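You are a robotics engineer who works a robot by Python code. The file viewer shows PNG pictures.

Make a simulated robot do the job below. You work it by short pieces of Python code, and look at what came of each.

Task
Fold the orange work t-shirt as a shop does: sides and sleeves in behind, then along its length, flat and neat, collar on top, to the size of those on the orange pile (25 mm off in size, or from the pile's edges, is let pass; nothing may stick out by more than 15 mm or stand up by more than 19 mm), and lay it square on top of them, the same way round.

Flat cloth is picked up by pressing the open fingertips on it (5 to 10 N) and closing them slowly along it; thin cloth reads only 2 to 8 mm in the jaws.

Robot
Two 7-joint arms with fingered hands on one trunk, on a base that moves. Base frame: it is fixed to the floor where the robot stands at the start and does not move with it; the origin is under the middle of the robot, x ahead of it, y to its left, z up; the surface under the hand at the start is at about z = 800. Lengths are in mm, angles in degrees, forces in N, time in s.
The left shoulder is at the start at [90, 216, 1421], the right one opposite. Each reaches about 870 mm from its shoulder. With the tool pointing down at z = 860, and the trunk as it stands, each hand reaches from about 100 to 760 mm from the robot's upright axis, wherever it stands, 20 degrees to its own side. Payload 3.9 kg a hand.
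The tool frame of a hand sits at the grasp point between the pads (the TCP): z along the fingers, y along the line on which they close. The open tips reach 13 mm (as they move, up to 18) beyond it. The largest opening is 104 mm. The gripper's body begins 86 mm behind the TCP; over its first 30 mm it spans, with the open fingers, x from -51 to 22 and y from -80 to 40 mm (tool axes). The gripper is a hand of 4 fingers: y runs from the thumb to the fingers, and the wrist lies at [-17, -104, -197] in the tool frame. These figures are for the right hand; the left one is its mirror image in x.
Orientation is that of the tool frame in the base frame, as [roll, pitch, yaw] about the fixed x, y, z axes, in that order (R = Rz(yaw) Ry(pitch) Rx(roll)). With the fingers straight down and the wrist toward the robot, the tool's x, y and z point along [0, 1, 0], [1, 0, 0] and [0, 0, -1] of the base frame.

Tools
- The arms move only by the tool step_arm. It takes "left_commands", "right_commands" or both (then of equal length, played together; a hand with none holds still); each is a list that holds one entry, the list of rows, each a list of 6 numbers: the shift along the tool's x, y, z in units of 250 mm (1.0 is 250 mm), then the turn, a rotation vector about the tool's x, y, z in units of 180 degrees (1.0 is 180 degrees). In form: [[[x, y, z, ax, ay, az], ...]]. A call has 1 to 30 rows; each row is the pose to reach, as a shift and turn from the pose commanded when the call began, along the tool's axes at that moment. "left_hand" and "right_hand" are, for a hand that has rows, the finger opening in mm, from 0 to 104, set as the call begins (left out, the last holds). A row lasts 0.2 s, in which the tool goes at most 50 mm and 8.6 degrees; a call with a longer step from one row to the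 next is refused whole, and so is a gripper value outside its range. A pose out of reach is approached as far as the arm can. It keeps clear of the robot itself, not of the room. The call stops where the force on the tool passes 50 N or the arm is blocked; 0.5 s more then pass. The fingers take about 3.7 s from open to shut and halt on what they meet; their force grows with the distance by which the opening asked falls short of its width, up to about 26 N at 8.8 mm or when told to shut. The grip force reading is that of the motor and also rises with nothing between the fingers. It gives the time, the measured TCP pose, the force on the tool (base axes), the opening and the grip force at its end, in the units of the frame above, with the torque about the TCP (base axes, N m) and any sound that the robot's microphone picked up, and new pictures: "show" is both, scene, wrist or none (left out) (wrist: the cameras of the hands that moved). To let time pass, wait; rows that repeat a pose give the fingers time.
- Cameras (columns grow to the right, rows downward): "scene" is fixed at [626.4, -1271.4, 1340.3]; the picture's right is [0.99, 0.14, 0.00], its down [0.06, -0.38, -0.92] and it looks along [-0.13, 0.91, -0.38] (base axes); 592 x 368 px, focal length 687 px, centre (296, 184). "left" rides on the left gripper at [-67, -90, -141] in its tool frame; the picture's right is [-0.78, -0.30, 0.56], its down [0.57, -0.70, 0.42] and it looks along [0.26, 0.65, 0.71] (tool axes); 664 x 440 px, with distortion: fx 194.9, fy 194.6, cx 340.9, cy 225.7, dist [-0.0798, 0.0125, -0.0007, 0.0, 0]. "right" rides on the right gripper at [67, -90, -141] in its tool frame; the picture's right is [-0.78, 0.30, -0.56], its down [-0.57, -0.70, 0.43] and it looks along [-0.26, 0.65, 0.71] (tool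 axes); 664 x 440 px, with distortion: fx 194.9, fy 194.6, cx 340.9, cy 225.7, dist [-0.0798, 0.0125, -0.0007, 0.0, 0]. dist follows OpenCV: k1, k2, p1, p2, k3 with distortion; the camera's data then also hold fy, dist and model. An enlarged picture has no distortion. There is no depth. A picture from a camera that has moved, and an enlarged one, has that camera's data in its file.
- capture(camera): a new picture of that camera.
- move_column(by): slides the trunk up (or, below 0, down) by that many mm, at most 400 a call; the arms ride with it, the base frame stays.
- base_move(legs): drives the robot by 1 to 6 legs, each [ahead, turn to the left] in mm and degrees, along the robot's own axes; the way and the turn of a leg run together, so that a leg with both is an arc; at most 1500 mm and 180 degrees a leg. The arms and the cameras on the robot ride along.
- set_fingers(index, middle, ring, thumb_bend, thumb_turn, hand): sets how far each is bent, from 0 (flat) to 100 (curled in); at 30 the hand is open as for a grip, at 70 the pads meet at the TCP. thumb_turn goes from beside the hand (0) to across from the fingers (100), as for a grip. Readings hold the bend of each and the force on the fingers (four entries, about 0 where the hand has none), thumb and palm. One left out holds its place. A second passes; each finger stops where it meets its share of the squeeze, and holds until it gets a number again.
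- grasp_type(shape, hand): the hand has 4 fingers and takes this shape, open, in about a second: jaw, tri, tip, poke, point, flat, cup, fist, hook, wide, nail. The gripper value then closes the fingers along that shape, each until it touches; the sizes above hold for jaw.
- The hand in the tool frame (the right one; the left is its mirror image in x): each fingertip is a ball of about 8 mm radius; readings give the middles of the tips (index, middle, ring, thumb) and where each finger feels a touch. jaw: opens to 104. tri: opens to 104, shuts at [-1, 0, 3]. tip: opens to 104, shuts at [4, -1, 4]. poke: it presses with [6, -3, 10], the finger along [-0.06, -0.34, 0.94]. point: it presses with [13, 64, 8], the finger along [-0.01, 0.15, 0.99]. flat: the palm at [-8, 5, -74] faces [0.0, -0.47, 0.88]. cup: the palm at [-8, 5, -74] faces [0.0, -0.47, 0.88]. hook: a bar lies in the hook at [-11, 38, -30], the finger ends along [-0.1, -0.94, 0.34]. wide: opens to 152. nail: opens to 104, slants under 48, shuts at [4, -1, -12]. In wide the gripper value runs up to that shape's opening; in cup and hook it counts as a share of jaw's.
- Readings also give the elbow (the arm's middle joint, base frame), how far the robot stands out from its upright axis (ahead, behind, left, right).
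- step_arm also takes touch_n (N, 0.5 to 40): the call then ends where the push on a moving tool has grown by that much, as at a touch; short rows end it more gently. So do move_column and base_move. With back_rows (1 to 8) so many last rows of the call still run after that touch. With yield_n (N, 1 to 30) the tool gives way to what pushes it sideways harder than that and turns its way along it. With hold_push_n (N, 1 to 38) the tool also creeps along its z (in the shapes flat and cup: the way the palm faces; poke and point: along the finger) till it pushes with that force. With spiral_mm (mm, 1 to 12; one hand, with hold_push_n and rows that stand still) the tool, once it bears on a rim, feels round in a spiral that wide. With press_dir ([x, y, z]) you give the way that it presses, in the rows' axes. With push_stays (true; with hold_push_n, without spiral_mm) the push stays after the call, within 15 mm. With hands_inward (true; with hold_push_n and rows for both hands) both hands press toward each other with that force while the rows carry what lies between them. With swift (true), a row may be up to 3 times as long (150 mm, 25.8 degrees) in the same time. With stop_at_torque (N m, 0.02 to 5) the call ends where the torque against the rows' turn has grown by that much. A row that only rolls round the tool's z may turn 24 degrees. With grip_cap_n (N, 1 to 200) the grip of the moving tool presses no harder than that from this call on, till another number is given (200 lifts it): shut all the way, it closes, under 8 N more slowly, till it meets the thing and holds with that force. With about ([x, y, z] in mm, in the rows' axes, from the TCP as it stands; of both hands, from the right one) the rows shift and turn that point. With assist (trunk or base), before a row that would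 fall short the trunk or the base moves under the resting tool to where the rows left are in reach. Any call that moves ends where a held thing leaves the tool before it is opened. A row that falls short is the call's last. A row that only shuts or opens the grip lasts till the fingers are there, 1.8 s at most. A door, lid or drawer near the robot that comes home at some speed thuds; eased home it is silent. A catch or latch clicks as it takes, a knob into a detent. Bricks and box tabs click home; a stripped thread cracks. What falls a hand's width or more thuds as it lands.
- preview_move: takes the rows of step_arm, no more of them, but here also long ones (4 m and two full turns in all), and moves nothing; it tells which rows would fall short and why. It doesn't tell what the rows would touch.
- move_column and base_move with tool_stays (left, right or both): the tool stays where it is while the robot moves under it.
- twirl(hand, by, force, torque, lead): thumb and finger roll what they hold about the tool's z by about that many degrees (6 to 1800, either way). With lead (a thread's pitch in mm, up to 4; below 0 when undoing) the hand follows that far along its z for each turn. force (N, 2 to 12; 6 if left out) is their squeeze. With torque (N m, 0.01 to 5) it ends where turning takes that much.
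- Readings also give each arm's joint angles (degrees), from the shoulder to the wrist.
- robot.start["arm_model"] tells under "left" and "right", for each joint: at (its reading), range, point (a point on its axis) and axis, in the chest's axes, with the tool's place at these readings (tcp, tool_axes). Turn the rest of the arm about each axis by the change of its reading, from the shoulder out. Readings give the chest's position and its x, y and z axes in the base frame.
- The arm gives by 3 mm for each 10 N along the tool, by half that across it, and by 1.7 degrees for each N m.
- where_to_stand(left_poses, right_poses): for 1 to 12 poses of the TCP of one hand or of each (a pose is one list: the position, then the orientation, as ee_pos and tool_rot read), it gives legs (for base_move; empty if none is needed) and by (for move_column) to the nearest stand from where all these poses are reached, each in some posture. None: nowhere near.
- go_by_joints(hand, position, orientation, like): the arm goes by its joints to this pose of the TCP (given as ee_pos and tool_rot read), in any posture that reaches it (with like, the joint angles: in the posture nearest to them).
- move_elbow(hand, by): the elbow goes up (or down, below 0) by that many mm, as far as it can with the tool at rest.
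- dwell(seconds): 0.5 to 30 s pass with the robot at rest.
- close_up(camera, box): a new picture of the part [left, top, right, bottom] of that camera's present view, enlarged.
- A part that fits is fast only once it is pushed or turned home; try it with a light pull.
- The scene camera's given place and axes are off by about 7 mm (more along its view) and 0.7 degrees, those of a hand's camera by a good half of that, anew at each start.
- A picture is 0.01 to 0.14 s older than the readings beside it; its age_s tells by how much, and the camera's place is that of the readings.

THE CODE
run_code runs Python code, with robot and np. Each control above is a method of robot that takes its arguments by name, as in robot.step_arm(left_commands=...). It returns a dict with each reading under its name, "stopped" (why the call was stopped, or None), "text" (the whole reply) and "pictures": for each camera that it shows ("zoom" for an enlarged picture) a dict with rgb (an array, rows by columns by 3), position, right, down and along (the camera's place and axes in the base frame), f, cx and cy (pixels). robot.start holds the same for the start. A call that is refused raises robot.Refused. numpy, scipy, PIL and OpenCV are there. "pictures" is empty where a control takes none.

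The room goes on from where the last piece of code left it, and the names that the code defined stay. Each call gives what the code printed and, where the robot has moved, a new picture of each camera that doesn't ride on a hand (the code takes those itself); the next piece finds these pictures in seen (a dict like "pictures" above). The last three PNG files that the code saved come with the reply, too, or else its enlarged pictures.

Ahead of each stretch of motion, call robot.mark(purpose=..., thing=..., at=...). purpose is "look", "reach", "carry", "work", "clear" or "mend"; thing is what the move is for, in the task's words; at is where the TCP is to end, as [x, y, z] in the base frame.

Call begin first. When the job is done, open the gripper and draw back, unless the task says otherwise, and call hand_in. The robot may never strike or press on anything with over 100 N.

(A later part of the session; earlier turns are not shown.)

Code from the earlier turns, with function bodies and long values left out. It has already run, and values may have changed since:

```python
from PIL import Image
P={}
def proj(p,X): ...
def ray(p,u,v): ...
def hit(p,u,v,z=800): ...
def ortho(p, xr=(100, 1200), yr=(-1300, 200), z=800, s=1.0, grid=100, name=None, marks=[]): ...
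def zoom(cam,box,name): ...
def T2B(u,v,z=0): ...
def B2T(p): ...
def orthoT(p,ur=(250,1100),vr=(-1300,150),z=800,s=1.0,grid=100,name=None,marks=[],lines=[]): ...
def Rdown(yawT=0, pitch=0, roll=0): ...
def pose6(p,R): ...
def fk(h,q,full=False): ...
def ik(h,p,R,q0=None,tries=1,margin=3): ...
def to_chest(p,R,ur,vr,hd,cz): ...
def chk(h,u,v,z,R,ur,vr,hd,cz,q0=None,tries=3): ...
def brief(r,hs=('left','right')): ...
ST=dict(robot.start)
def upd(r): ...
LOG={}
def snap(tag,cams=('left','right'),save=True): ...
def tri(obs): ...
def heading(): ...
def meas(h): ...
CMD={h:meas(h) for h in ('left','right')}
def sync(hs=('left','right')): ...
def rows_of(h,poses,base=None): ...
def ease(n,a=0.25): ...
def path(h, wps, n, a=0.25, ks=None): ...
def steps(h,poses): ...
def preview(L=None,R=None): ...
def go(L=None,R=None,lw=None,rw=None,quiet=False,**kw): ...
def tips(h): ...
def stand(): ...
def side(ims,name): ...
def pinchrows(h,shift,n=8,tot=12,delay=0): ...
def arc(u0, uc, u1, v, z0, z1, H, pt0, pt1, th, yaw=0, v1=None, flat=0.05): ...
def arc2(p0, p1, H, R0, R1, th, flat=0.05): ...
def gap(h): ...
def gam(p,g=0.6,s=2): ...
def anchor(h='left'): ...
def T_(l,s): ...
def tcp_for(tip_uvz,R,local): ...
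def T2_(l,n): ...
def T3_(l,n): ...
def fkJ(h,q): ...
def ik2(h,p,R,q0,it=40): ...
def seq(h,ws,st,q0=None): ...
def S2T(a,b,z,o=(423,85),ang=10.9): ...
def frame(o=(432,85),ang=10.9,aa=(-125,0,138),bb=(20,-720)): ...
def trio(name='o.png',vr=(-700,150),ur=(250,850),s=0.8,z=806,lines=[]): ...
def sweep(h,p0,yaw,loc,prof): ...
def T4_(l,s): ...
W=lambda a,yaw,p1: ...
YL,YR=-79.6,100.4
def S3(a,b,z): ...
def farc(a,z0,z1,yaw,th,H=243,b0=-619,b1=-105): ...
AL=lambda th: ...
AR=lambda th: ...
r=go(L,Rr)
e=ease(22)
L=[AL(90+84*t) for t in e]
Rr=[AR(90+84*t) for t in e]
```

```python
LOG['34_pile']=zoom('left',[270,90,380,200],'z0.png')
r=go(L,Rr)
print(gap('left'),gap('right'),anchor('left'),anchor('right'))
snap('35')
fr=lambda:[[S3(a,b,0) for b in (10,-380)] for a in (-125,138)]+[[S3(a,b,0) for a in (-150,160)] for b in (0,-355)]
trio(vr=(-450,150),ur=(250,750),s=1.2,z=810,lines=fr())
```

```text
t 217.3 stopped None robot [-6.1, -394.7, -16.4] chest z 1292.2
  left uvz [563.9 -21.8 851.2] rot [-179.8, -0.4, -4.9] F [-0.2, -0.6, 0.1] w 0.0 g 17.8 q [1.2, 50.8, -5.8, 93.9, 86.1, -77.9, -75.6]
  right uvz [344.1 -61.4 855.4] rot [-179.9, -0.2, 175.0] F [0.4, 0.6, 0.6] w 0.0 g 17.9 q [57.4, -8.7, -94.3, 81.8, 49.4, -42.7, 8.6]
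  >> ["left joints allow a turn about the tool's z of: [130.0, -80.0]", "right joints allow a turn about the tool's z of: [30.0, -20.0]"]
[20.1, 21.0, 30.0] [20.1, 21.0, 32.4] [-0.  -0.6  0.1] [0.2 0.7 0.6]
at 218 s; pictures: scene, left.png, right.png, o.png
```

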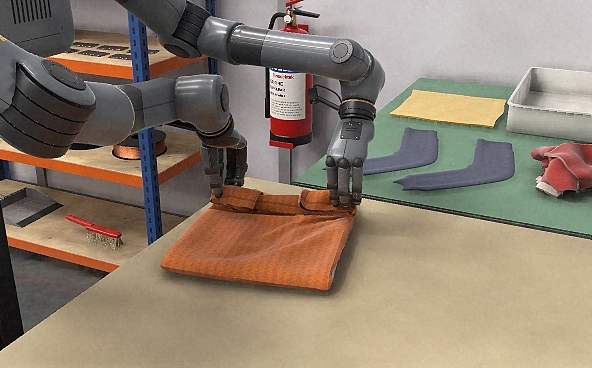

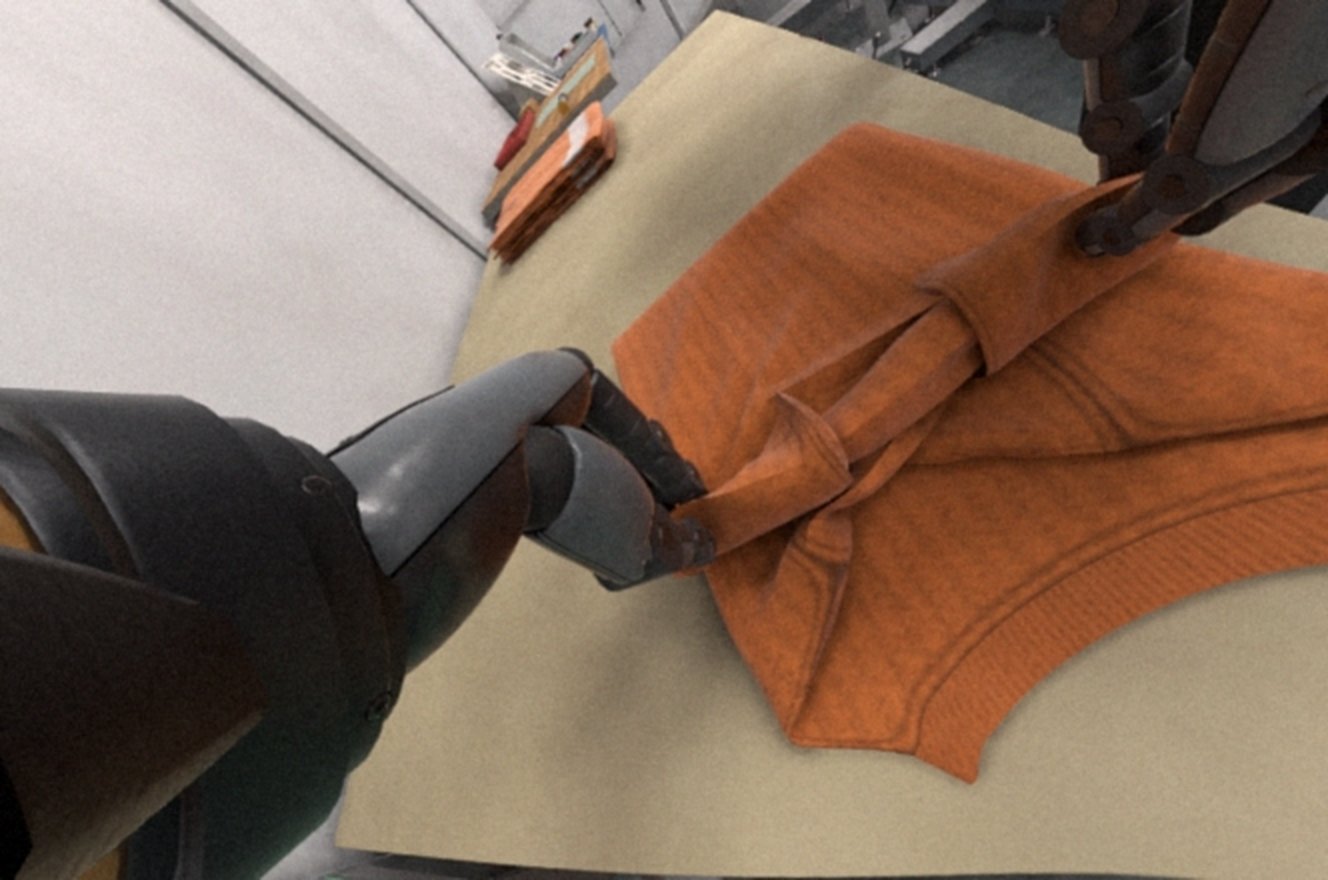

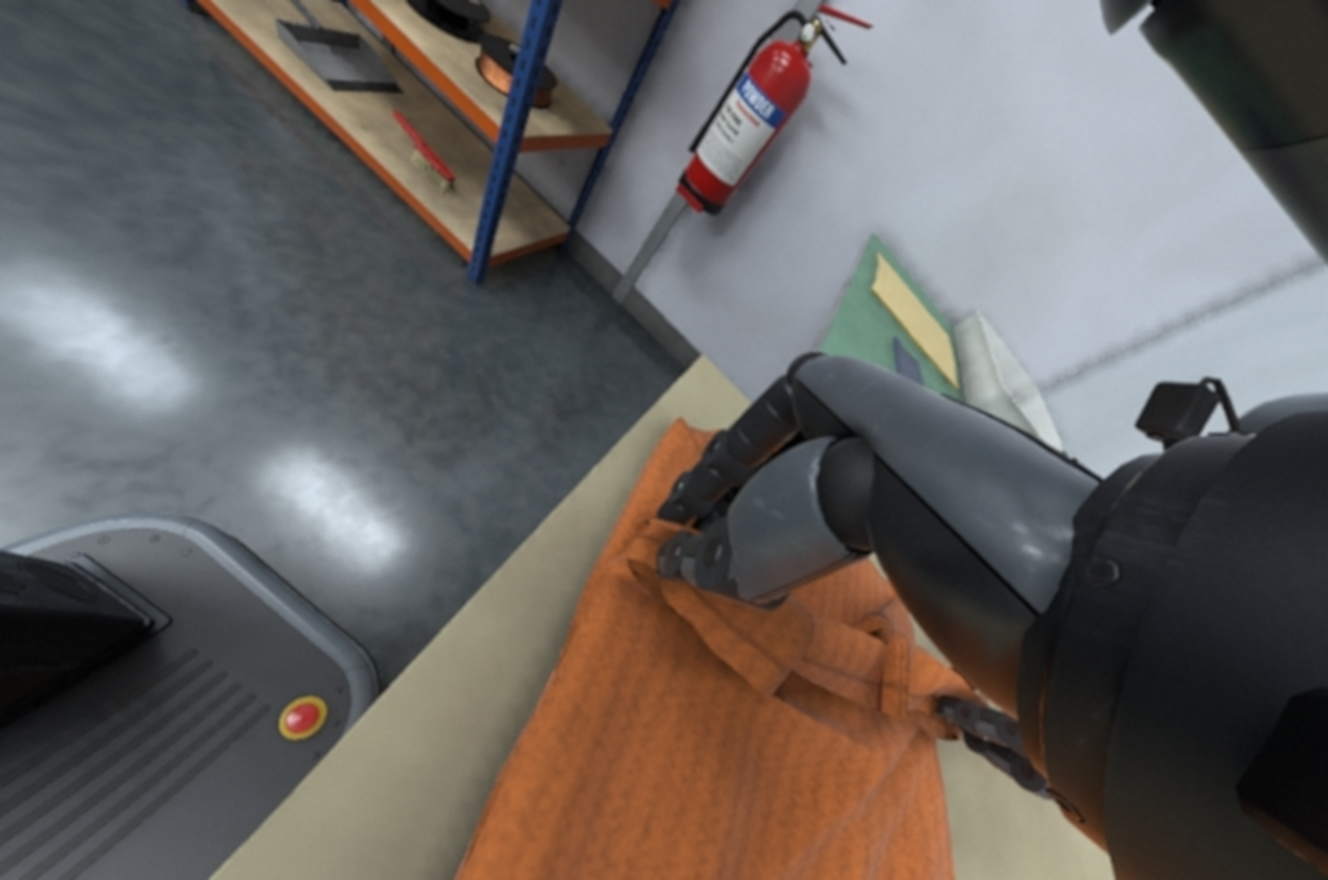

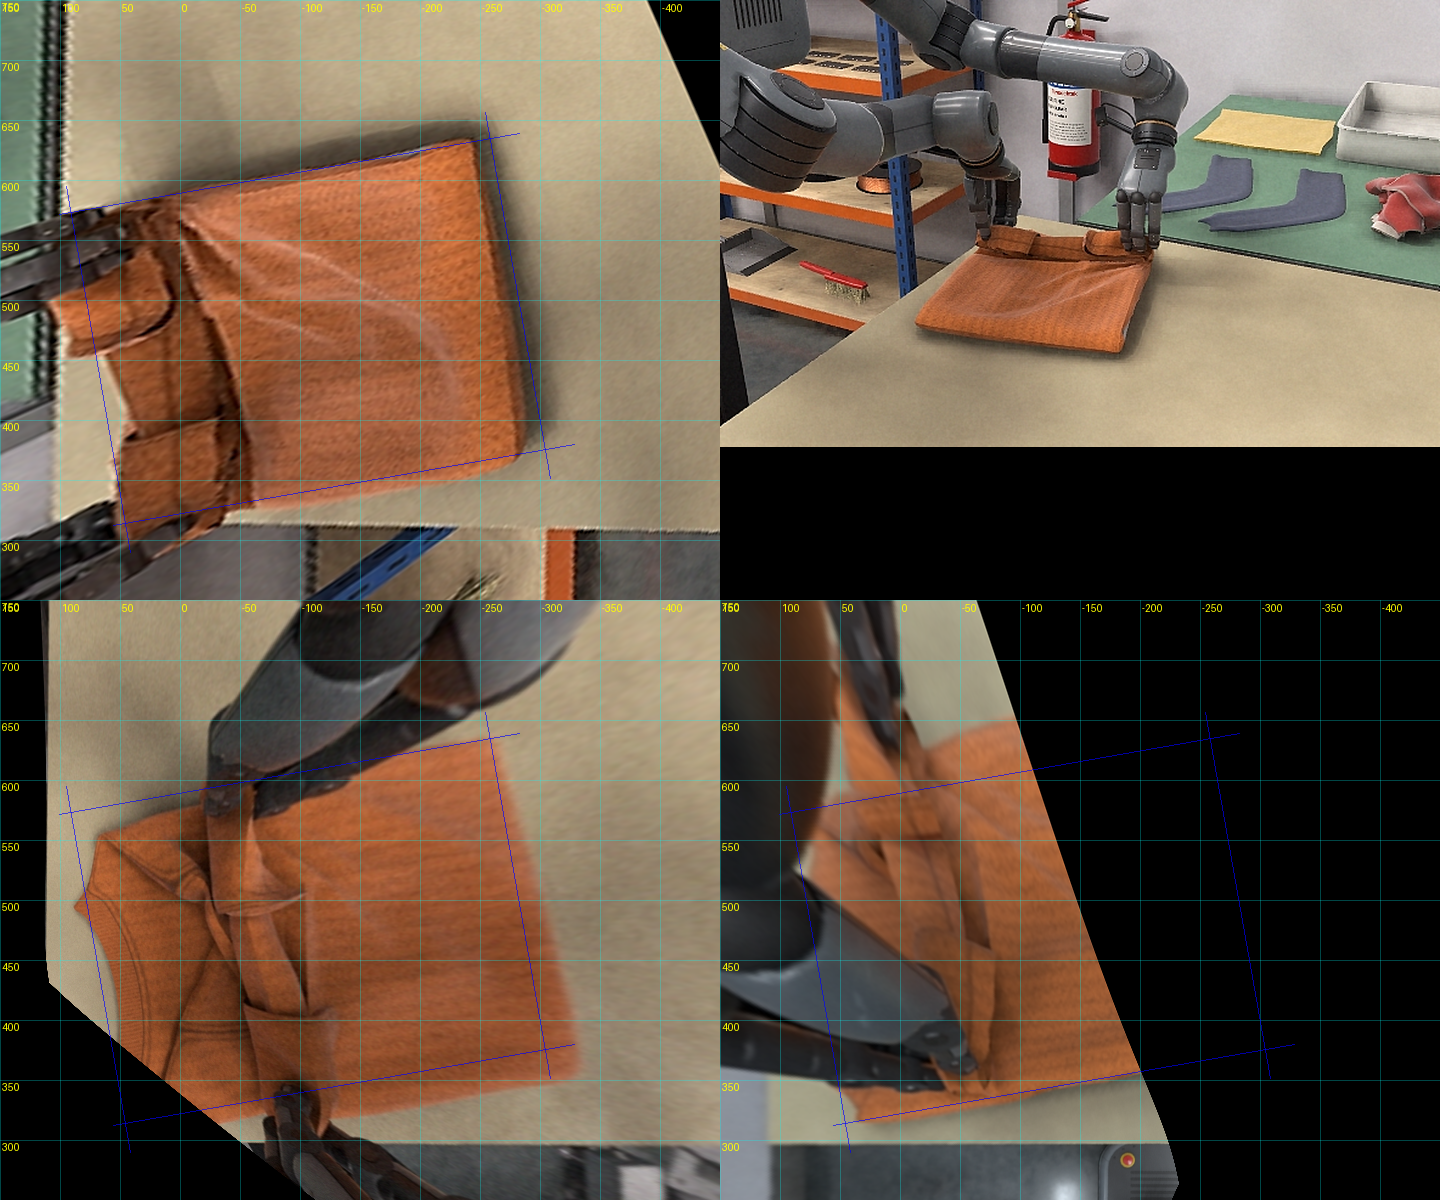

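```python
L=path('left',[(S3(108.6,-97,834),Rdown(YL,0))],5); Rr=path('right',[(S3(-113.6,-97,838),Rdown(YR,0))],5)
r=go(L,Rr,quiet=True)
L=path('left',[(S3(108.6,-98,840),Rdown(YL,-2)),(S3(108.6,-106,862),Rdown(YL,-12)),(S3(107,-125,878),Rdown(YL,-26))],14)
Rr=path('right',[(S3(-113.6,-98,844),Rdown(YR,2)),(S3(-113,-106,866),Rdown(YR,12)),(S3(-110,-125,882),Rdown(YR,25))],14)
r=go(L,Rr,lw=44,rw=44)
snap('36')
c=zoom('scene',[150,160,380,300],'z3.png'); gam(c,0.9,2).save('z3.png'); LOG['36_zs']=c
```

```text
>> ["left joints allow a turn about the tool's z of: [130.0, -80.0]", "right joints allow a turn about the tool's z of: [20.0, -10.0]"]
t 222.0 stopped None robot [-6.1, -394.7, -16.4] chest z 1292.2
  left uvz [564.3 -37.1 876.6] rot [-153.9, 0.0, -5.0] F [0.1, -0.5, 0.2] w 43.3 g 0.1 q [7.7, 54.9, -20.7, 107.1, 62.2, -83.5, -51.0]
  right uvz [350.3 -75.6 880.1] rot [155.2, -0.1, 174.9] F [0.8, 0.1, 0.1] w 44.1 g 0.0 q [47.0, 6.7, -93.2, 93.2, 41.6, -18.4, 3.0]
  >> ["left joints allow a turn about the tool's z of: [160.0, -80.0]", "right joints allow a turn about the tool's z of: [50.0, -30.0]"]
at 222 s; pictures: scene, left.png, right.png, z3.png
```

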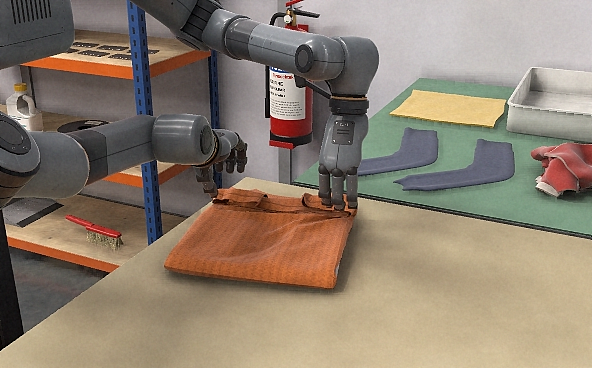

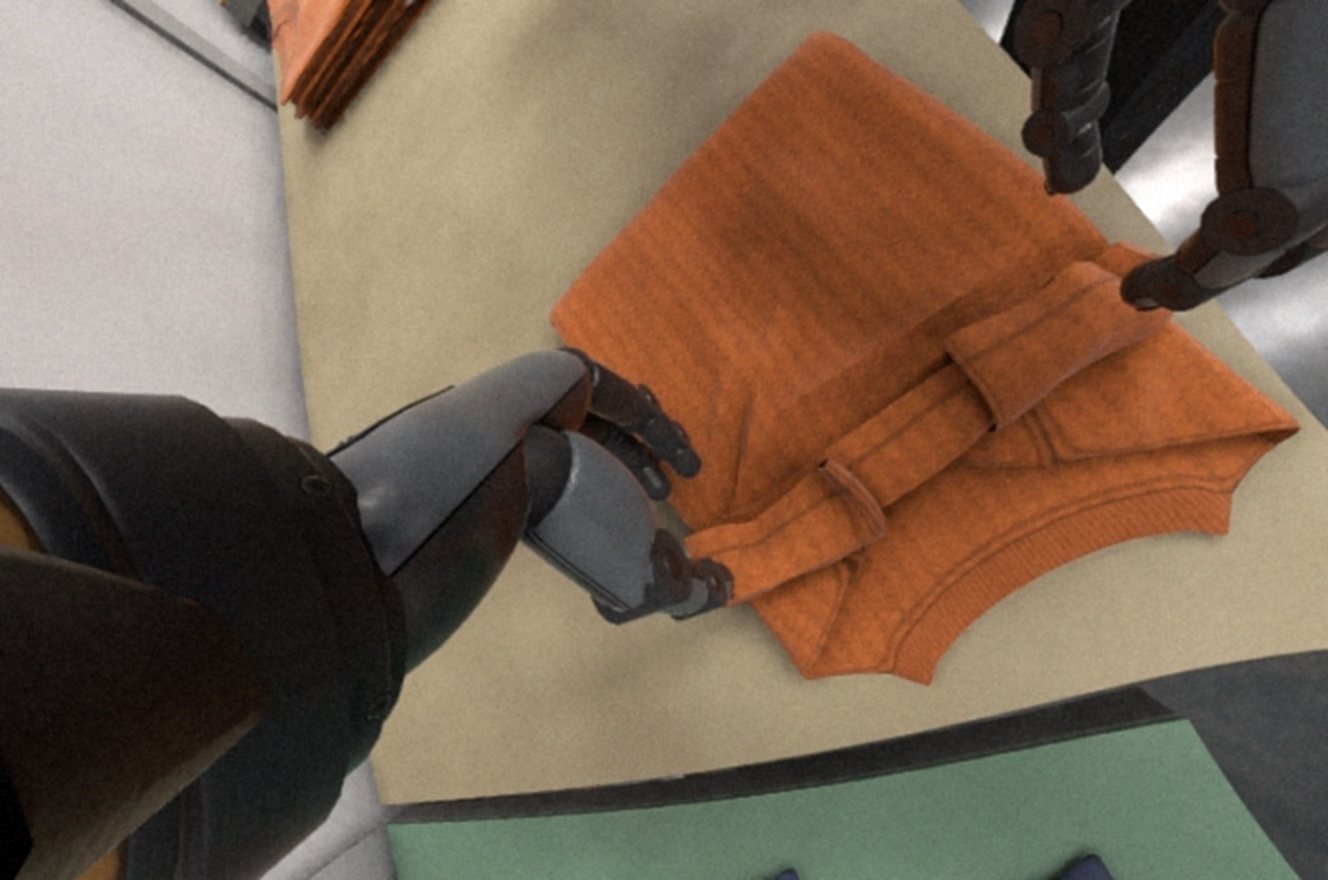

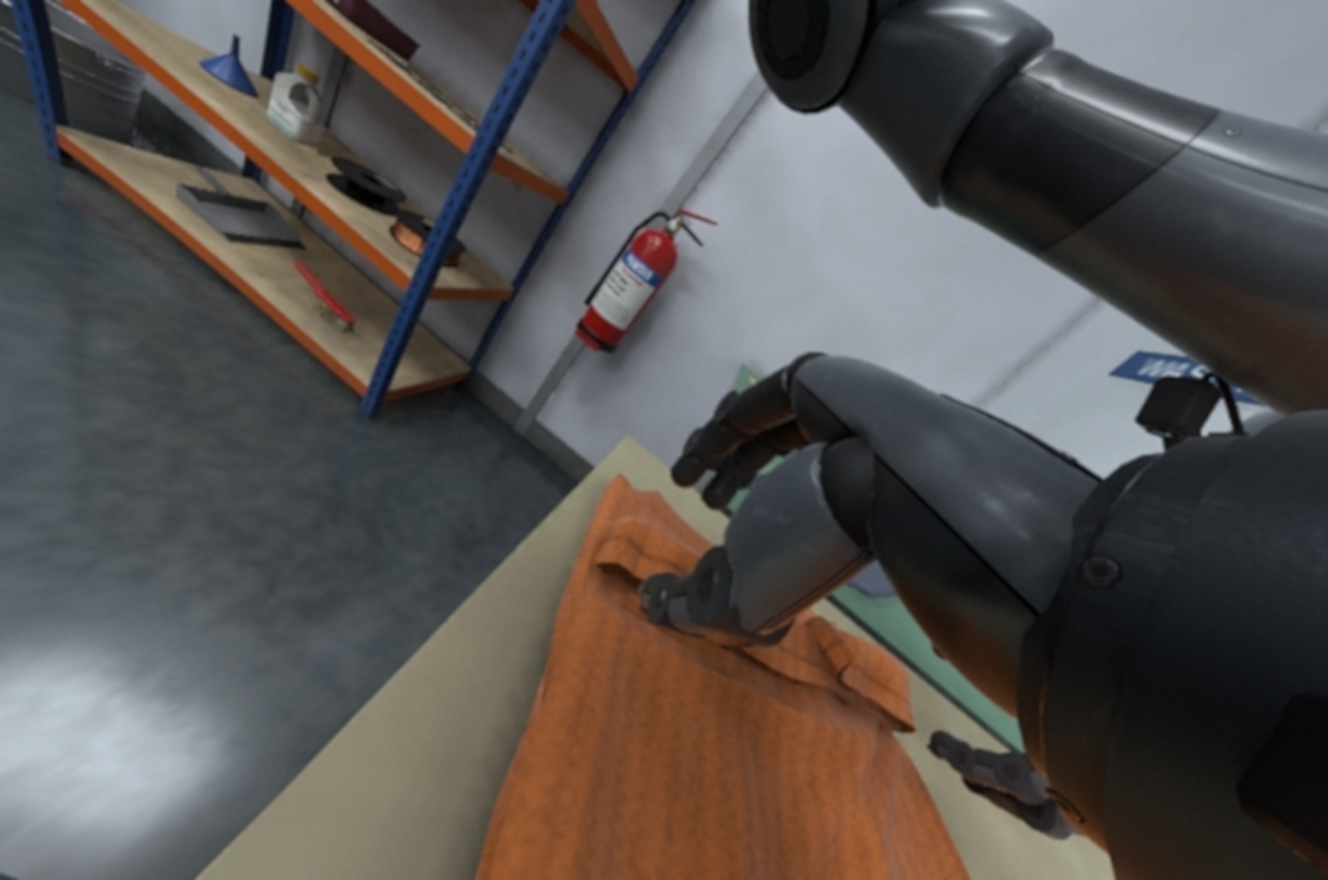

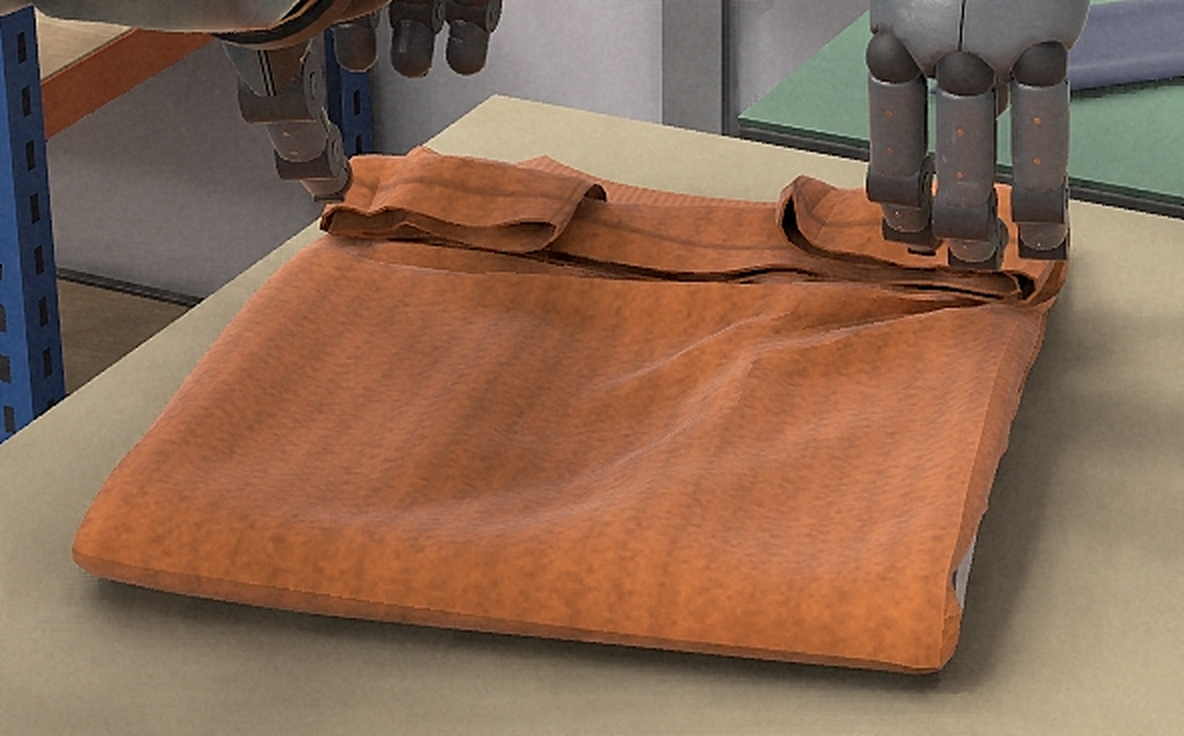

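```python
snap('53',save=False)
side([gam(P['left'],0.8,1.5),gam(P['right'],0.8,1.5)],'a.png')
trio('o.png',vr=(-400,150),ur=(250,750),s=1.3,z=825,lines=fr())
p=zoom('scene',[40,120,260,260],'z.png')
print(tips('left'),tips('right'))
print(ST['text'])
```

```text
[[559.2 -63.1 859.5]
 [579.5 -59.3 859.8]
 [600.4 -57.9 863.6]
 [558.8  -8.4 887.3]] [[ 335.7  -49.4  889.3]
 [ 355.5  -45.2  888.9]
 [ 376.3  -43.2  893.7]
 [ 355.2 -102.6  864.3]]
t: 222.0
left_ee_pos: [534.2, -185.6, 876.6]
left_tool_rot: [-153.9, 0.0, -5.0]
left_wrist_force: [0.1, -0.5, 0.2]
left_wrist_torque: [0.08, 0.01, -0.02]
left_width: 43.3
left_grip_force: 0.1
left_shape: jaw
left_bend: [53.0, 53.0, 53.0, 53.0, 100.0]
left_finger forces: [0.0, 0.1, 0.0, 0.0, 0.1, 0.0]
left_fingertips: [[-9.7, 29.7, 4.5], [10.9, 29.5, 4.3], [31.7, 30.0, -0.2], [-0.2, -30.9, 3.2]]
left_joint angles: [7.7, 54.9, -20.7, 107.1, 62.2, -83.5, -51.0]
left_elbow: [249.0, -0.9, 1123.1]
right_ee_pos: [317.6, -165.9, 880.1]
right_tool_rot: [155.2, -0.1, 174.9]
right_wrist_force: [0.8, 0.1, 0.1]
right_wrist_torque: [-0.01, 0.05, 0.09]
right_width: 44.1
right_grip_force: 0.0
right_shape: jaw
right_bend: [53.0, 53.0, 53.0, 52.0, 100.0]
right_finger forces: [0.0, 0.0, 0.1, 0.0, 0.1, 0.1]
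right_fingertips: [[9.6, 29.6, 3.6], [-10.6, 30.0, 4.2], [-31.4, 30.5, -1.0], [-0.1, -31.5, 2.8]]
right_joint angles: [47.0, 6.7, -93.2, 93.2, 41.6, -18.4, 3.0]
right_elbow: [213.0, -670.1, 1090.9]
left joints allow a turn about the tool's z of: [160.0, -80.0]
right joints allow a turn about the tool's z of: [50.0, -30.0]
trunk travel left (down, up): [-745.0, 195.0]
robot x, y, heading: [-6.1, -394.7, -16.4]
stands out: [520.0, 240.0, 530.0, 290.0]
chest position: [-5.9, -397.2, 1292.2]
chest axes: [[0.9588, -0.284, -0.0002], [0.284, 0.9588, 0.0], [0.0002, -0.0001, 1.0]]
at 222 s; pictures: a.png, o.png, z.png
```

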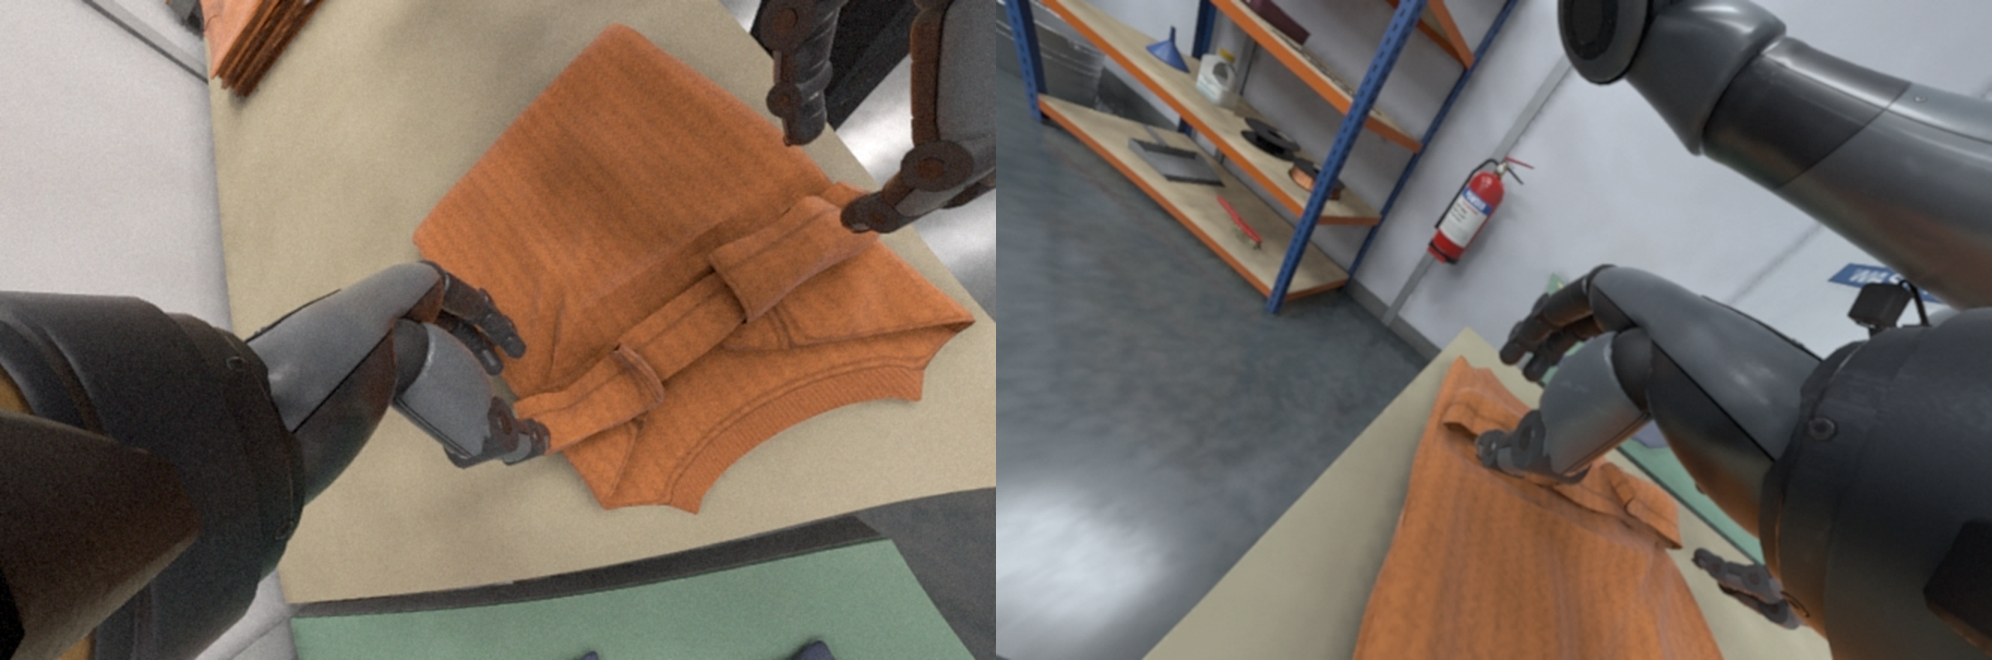

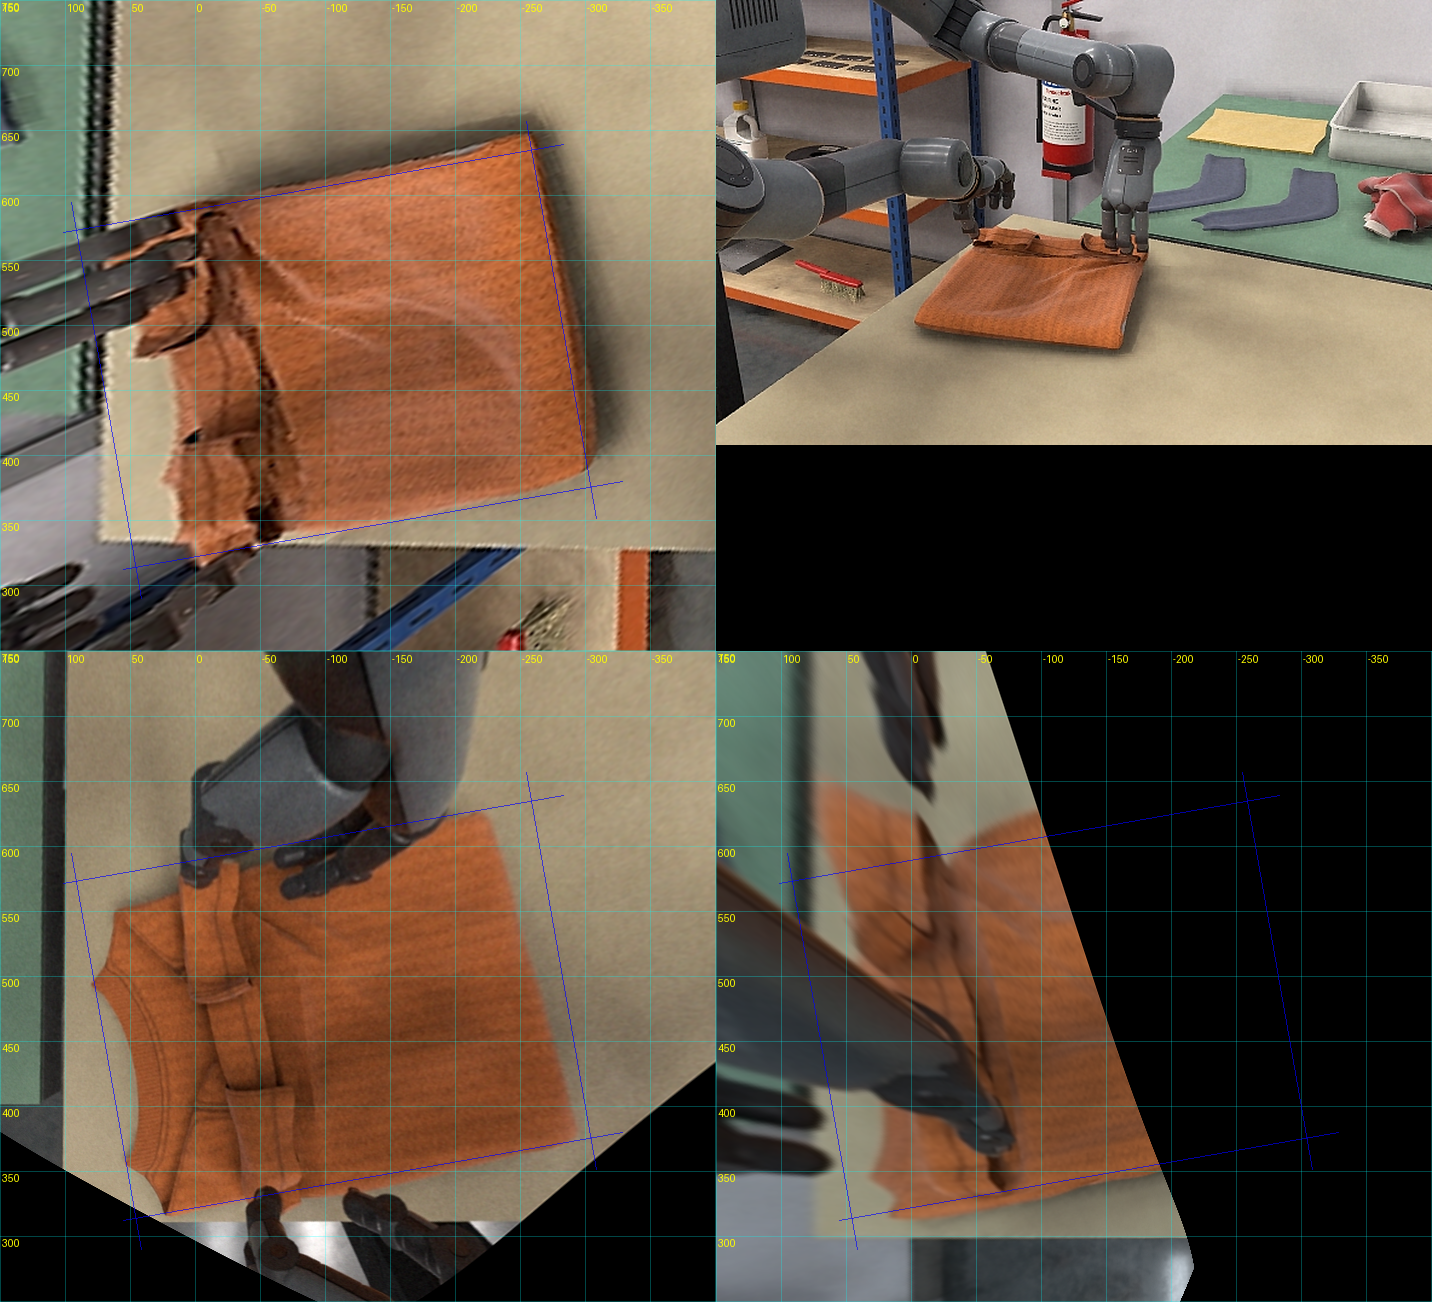

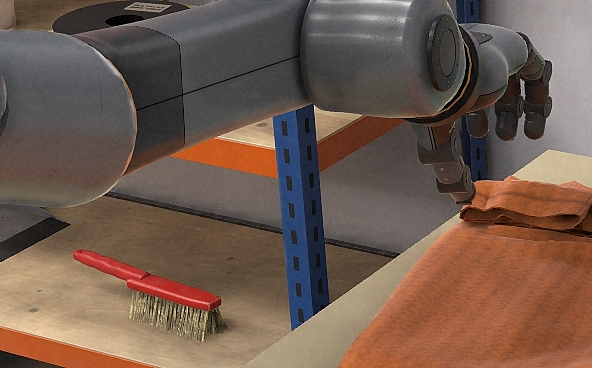

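```python
p1=zoom('scene',[200,170,290,226],'z1.png'); p2=zoom('scene',[280,175,370,231],'z2.png')
side([gam(p1,0.7,1.6),gam(p2,0.7,1.6)],'z1.png')
p3=zoom('left',[320,100,620,340],'z2.png'); gam(p3,0.8,2).save('z2.png')
p4=zoom('right',[270,230,490,400],'z3.png'); gam(p4,0.7,2).save('z3.png')
LOG['54_s1']=p1;LOG['54_s2']=p2;LOG['54_l']=p3;LOG['54_r']=p4
print(p1['rgb'].shape,p3['rgb'].shape,p4['rgb'].shape)
```

```text
(368, 592, 3) (441, 664, 3) (441, 664, 3)
at 222 s; pictures: z1.png, z2.png, z3.png
```

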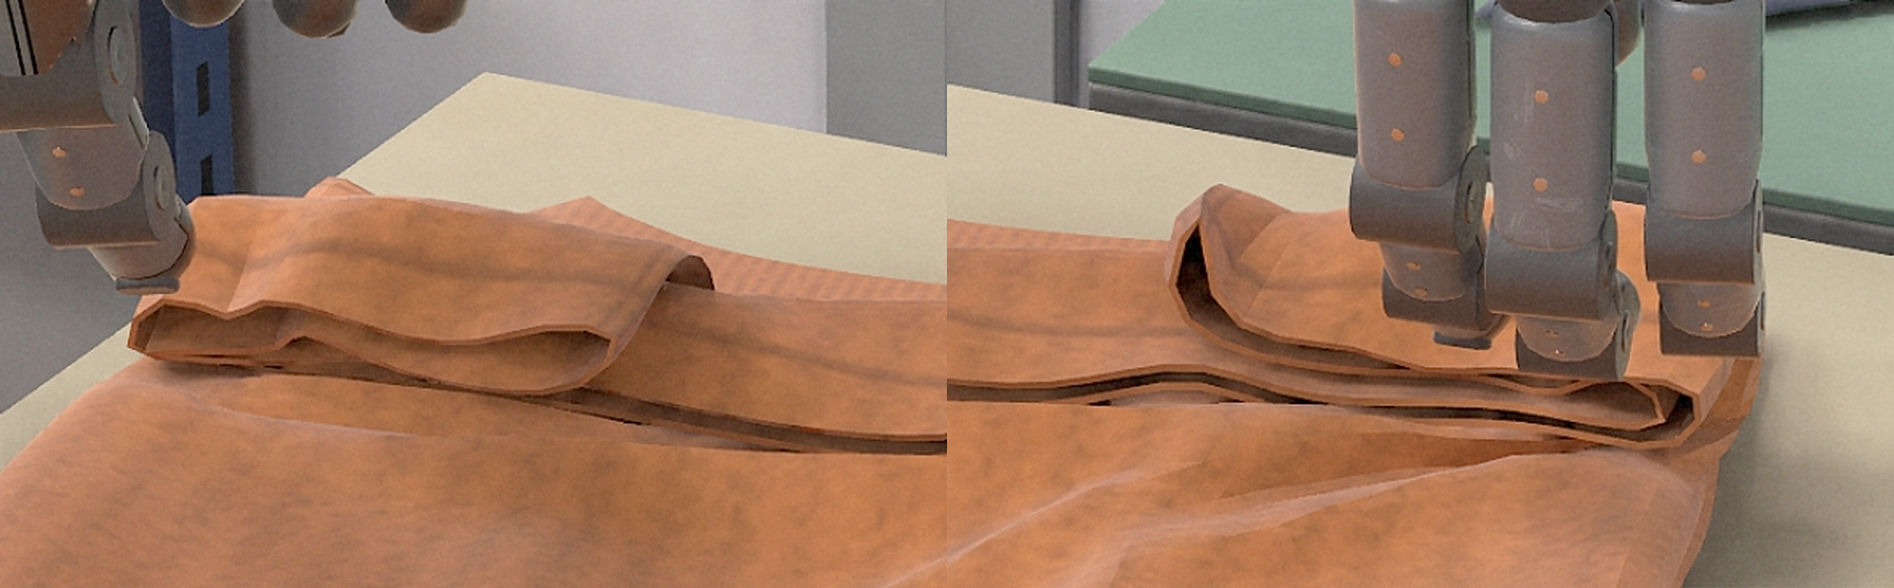

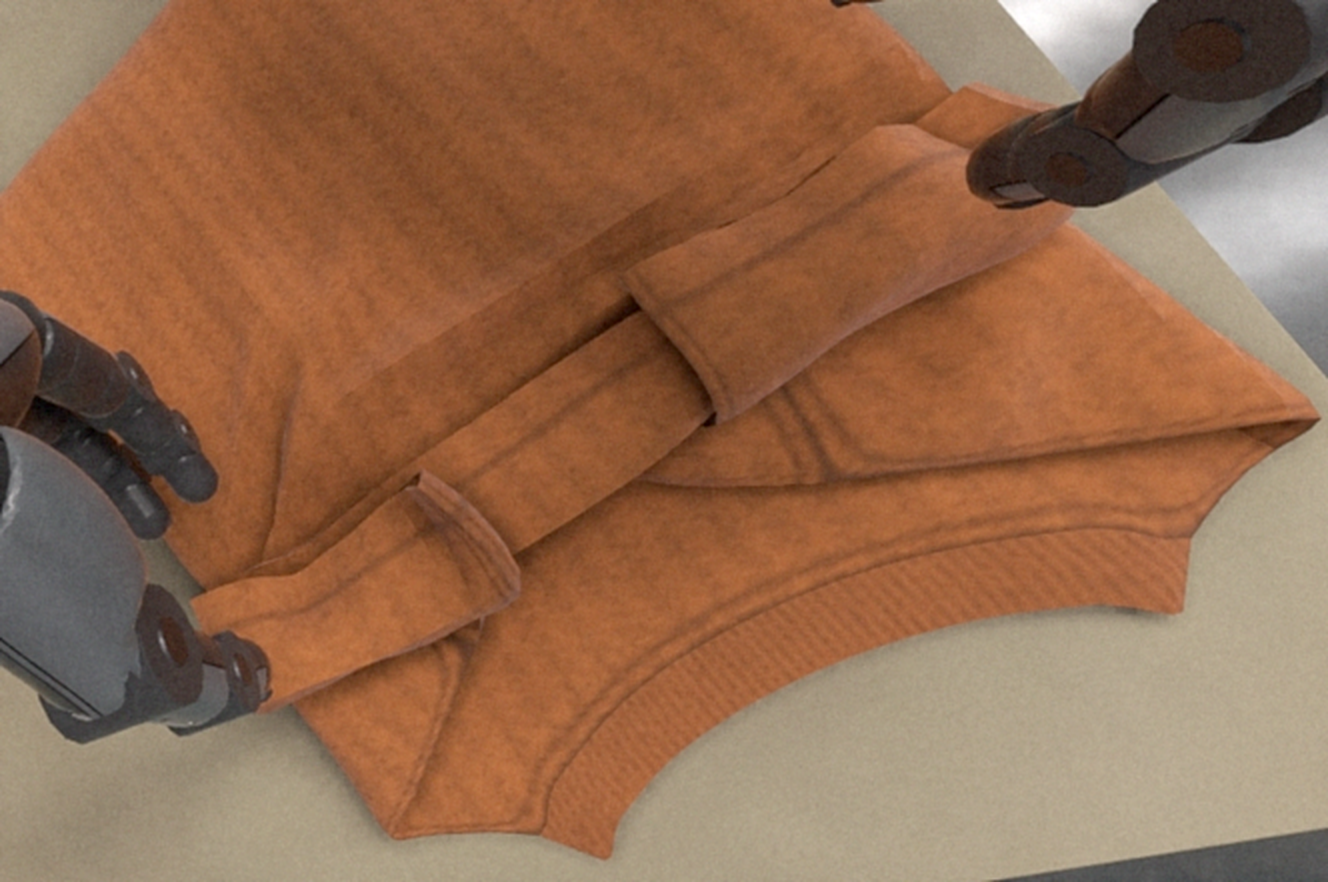

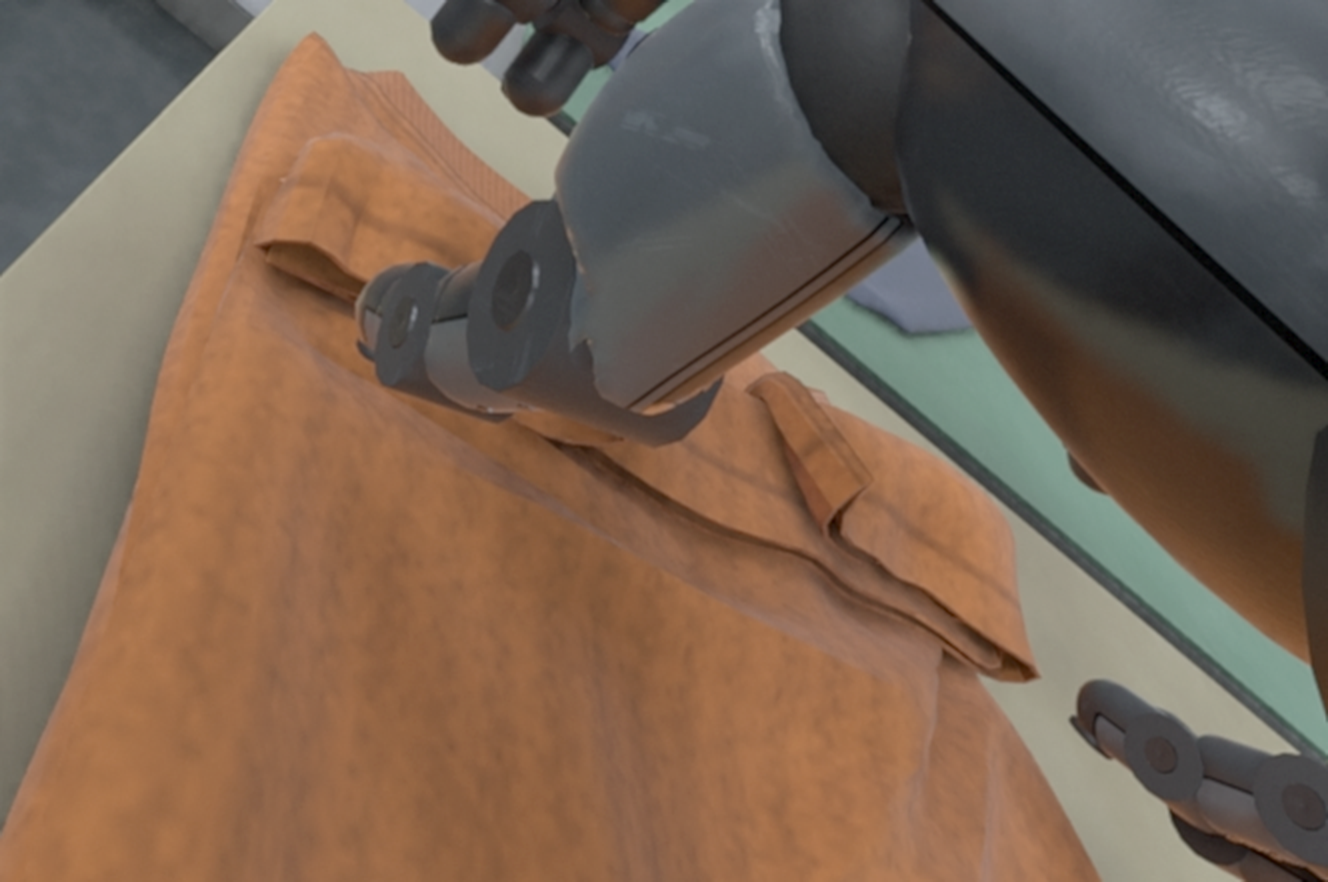

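```python
def T2S(p):
    c,s=np.cos(np.radians(10)),np.sin(np.radians(10)); x=p[0]-437; y=p[1]-67; return np.array([x*c+y*s,-x*s+y*c,p[2]]).round(1)
for nm,obs in [('near corner',[('54_s1',132/1.6,335/1.6),('54_r',257/2,245/2),('54_l',968/2,85/2)]),
 ('near corner l+r',[('54_r',257/2,245/2),('54_l',968/2,85/2)]),
 ('near flap inner corner',[('54_s1',615/1.6,338/1.6),('54_l',627/2,271/2)]),
 ('near bump',[('54_s1',268/1.6,303/1.6),('54_l',880/2,127/2)]),
 ('far corner',[('54_s2',(1702-947)/1.6,398/1.6),('54_r',1037/2,680/2),('54_l',193/2,598/2)]),
 ('far corner l+r',[('54_r',1037/2,680/2),('54_l',193/2,598/2)]),
 ('far flap inner corner',[('54_s2',(1195-947)/1.6,222/1.6),('54_r',868/2,484/2),('54_l',423/2,471/2)]),
 ('near shoulder',[('54_s1',335/1.6,180/1.6),('54_r',315/2,34/2),('54_l',1318/2,415/2)]),
 ('near collar tip',[('54_s1',590/1.6,197/1.6),('54_r',402/2,72/2),('54_l',1183/2,612/2)]),
 ]:
    X,e=tri(obs); print(nm,X,T2S(X),e)
print(YL,YR)
preview(L=[(T2B(*S3(107,-10,850)),Rdown(YL,25))],R=[(T2B(*S3(-105,-10,855)),Rdown(YR,-25))])
preview(R=[(T2B(*S3(-105,-10,855)),Rdown(YR,0))])
preview(R=[(T2B(*S3(-105,20,875)),Rdown(YR,-15))])
```

```text
near corner [337.9 -75.1 831. ] [-122.3 -122.7  831. ] [5.9, 3.5, 3.5]
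near corner l+r [334.6 -77.5 831.7] [-125.9 -124.5  831.7] [0.6, 0.6]
near flap inner corner [428.4 -67.4 845.1] [ -31.8 -130.9  845.1] [5.8, 5.8]
near bump [367.  -73.7 843.7] [ -93.4 -126.4  843.7] [4.6, 4.6]
far corner [589.1 -30.6 836.7] [ 132.8 -122.5  836.7] [7.0, 4.6, 9.7]
far corner l+r [578.6 -35.1 844.3] [ 121.7 -125.1  844.3] [4.1, 4.1]
far flap inner corner [500.3 -37.9 857.3] [  44.1 -114.3  857.3] [7.9, 1.7, 8.4]
near shoulder [320.4  25.6 819.6] [-122.   -20.5  819.6] [7.9, 3.9, 4.9]
near collar tip [353.8  62.4 808. ] [-82.7   9.9 808. ] [8.9, 3.3, 6.4]
-79.6 100.4
L steps [118.4  51. ]
R steps [118.2  50. ]
right hand would fall short: row 1 (row 1: the arm would meet the robot's body; short by 66.0 mm and 28.0 degrees; no clear posture reaches the last pose from here; with assist the robot looks for a place from which the rows are in reach)
left fingertips at the last pose, as now bent (base frame): [[533.0, -100.0, 858.0], [554.0, -101.0, 858.0], [575.0, -102.0, 862.0], [548.0, -45.0, 833.0]]
right fingertips at the last pose, as now bent (base frame): [[327.0, -27.0, 837.0], [347.0, -27.0, 836.0], [368.0, -28.0, 840.0], [331.0, -81.0, 863.0]]
R steps [118.2  25. ]
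right hand would fall short: row 1 (row 1: the arm would meet the robot's body; short by 49.0 mm and 10.0 degrees; no clear posture reaches the last pose from here; with assist the robot looks for a place from which the rows are in reach)
right fingertips at the last pose, as now bent (base frame): [[327.0, -22.0, 849.0], [347.0, -23.0, 849.0], [368.0, -25.0, 853.0], [331.0, -83.0, 850.0]]
R steps [145.3  40. ]
right hand would fall short: row 1 (row 1: the arm would meet the robot's body; short by 80.0 mm and 22.0 degrees; no clear posture reaches the last pose from here; with assist the robot looks for a place from which the rows are in reach)
right fingertips at the last pose, as now bent (base frame): [[330.0, 6.0, 861.0], [350.0, 5.0, 861.0], [371.0, 4.0, 865.0], [334.0, -53.0, 878.0]]
at 222 s; pictures: scene
```

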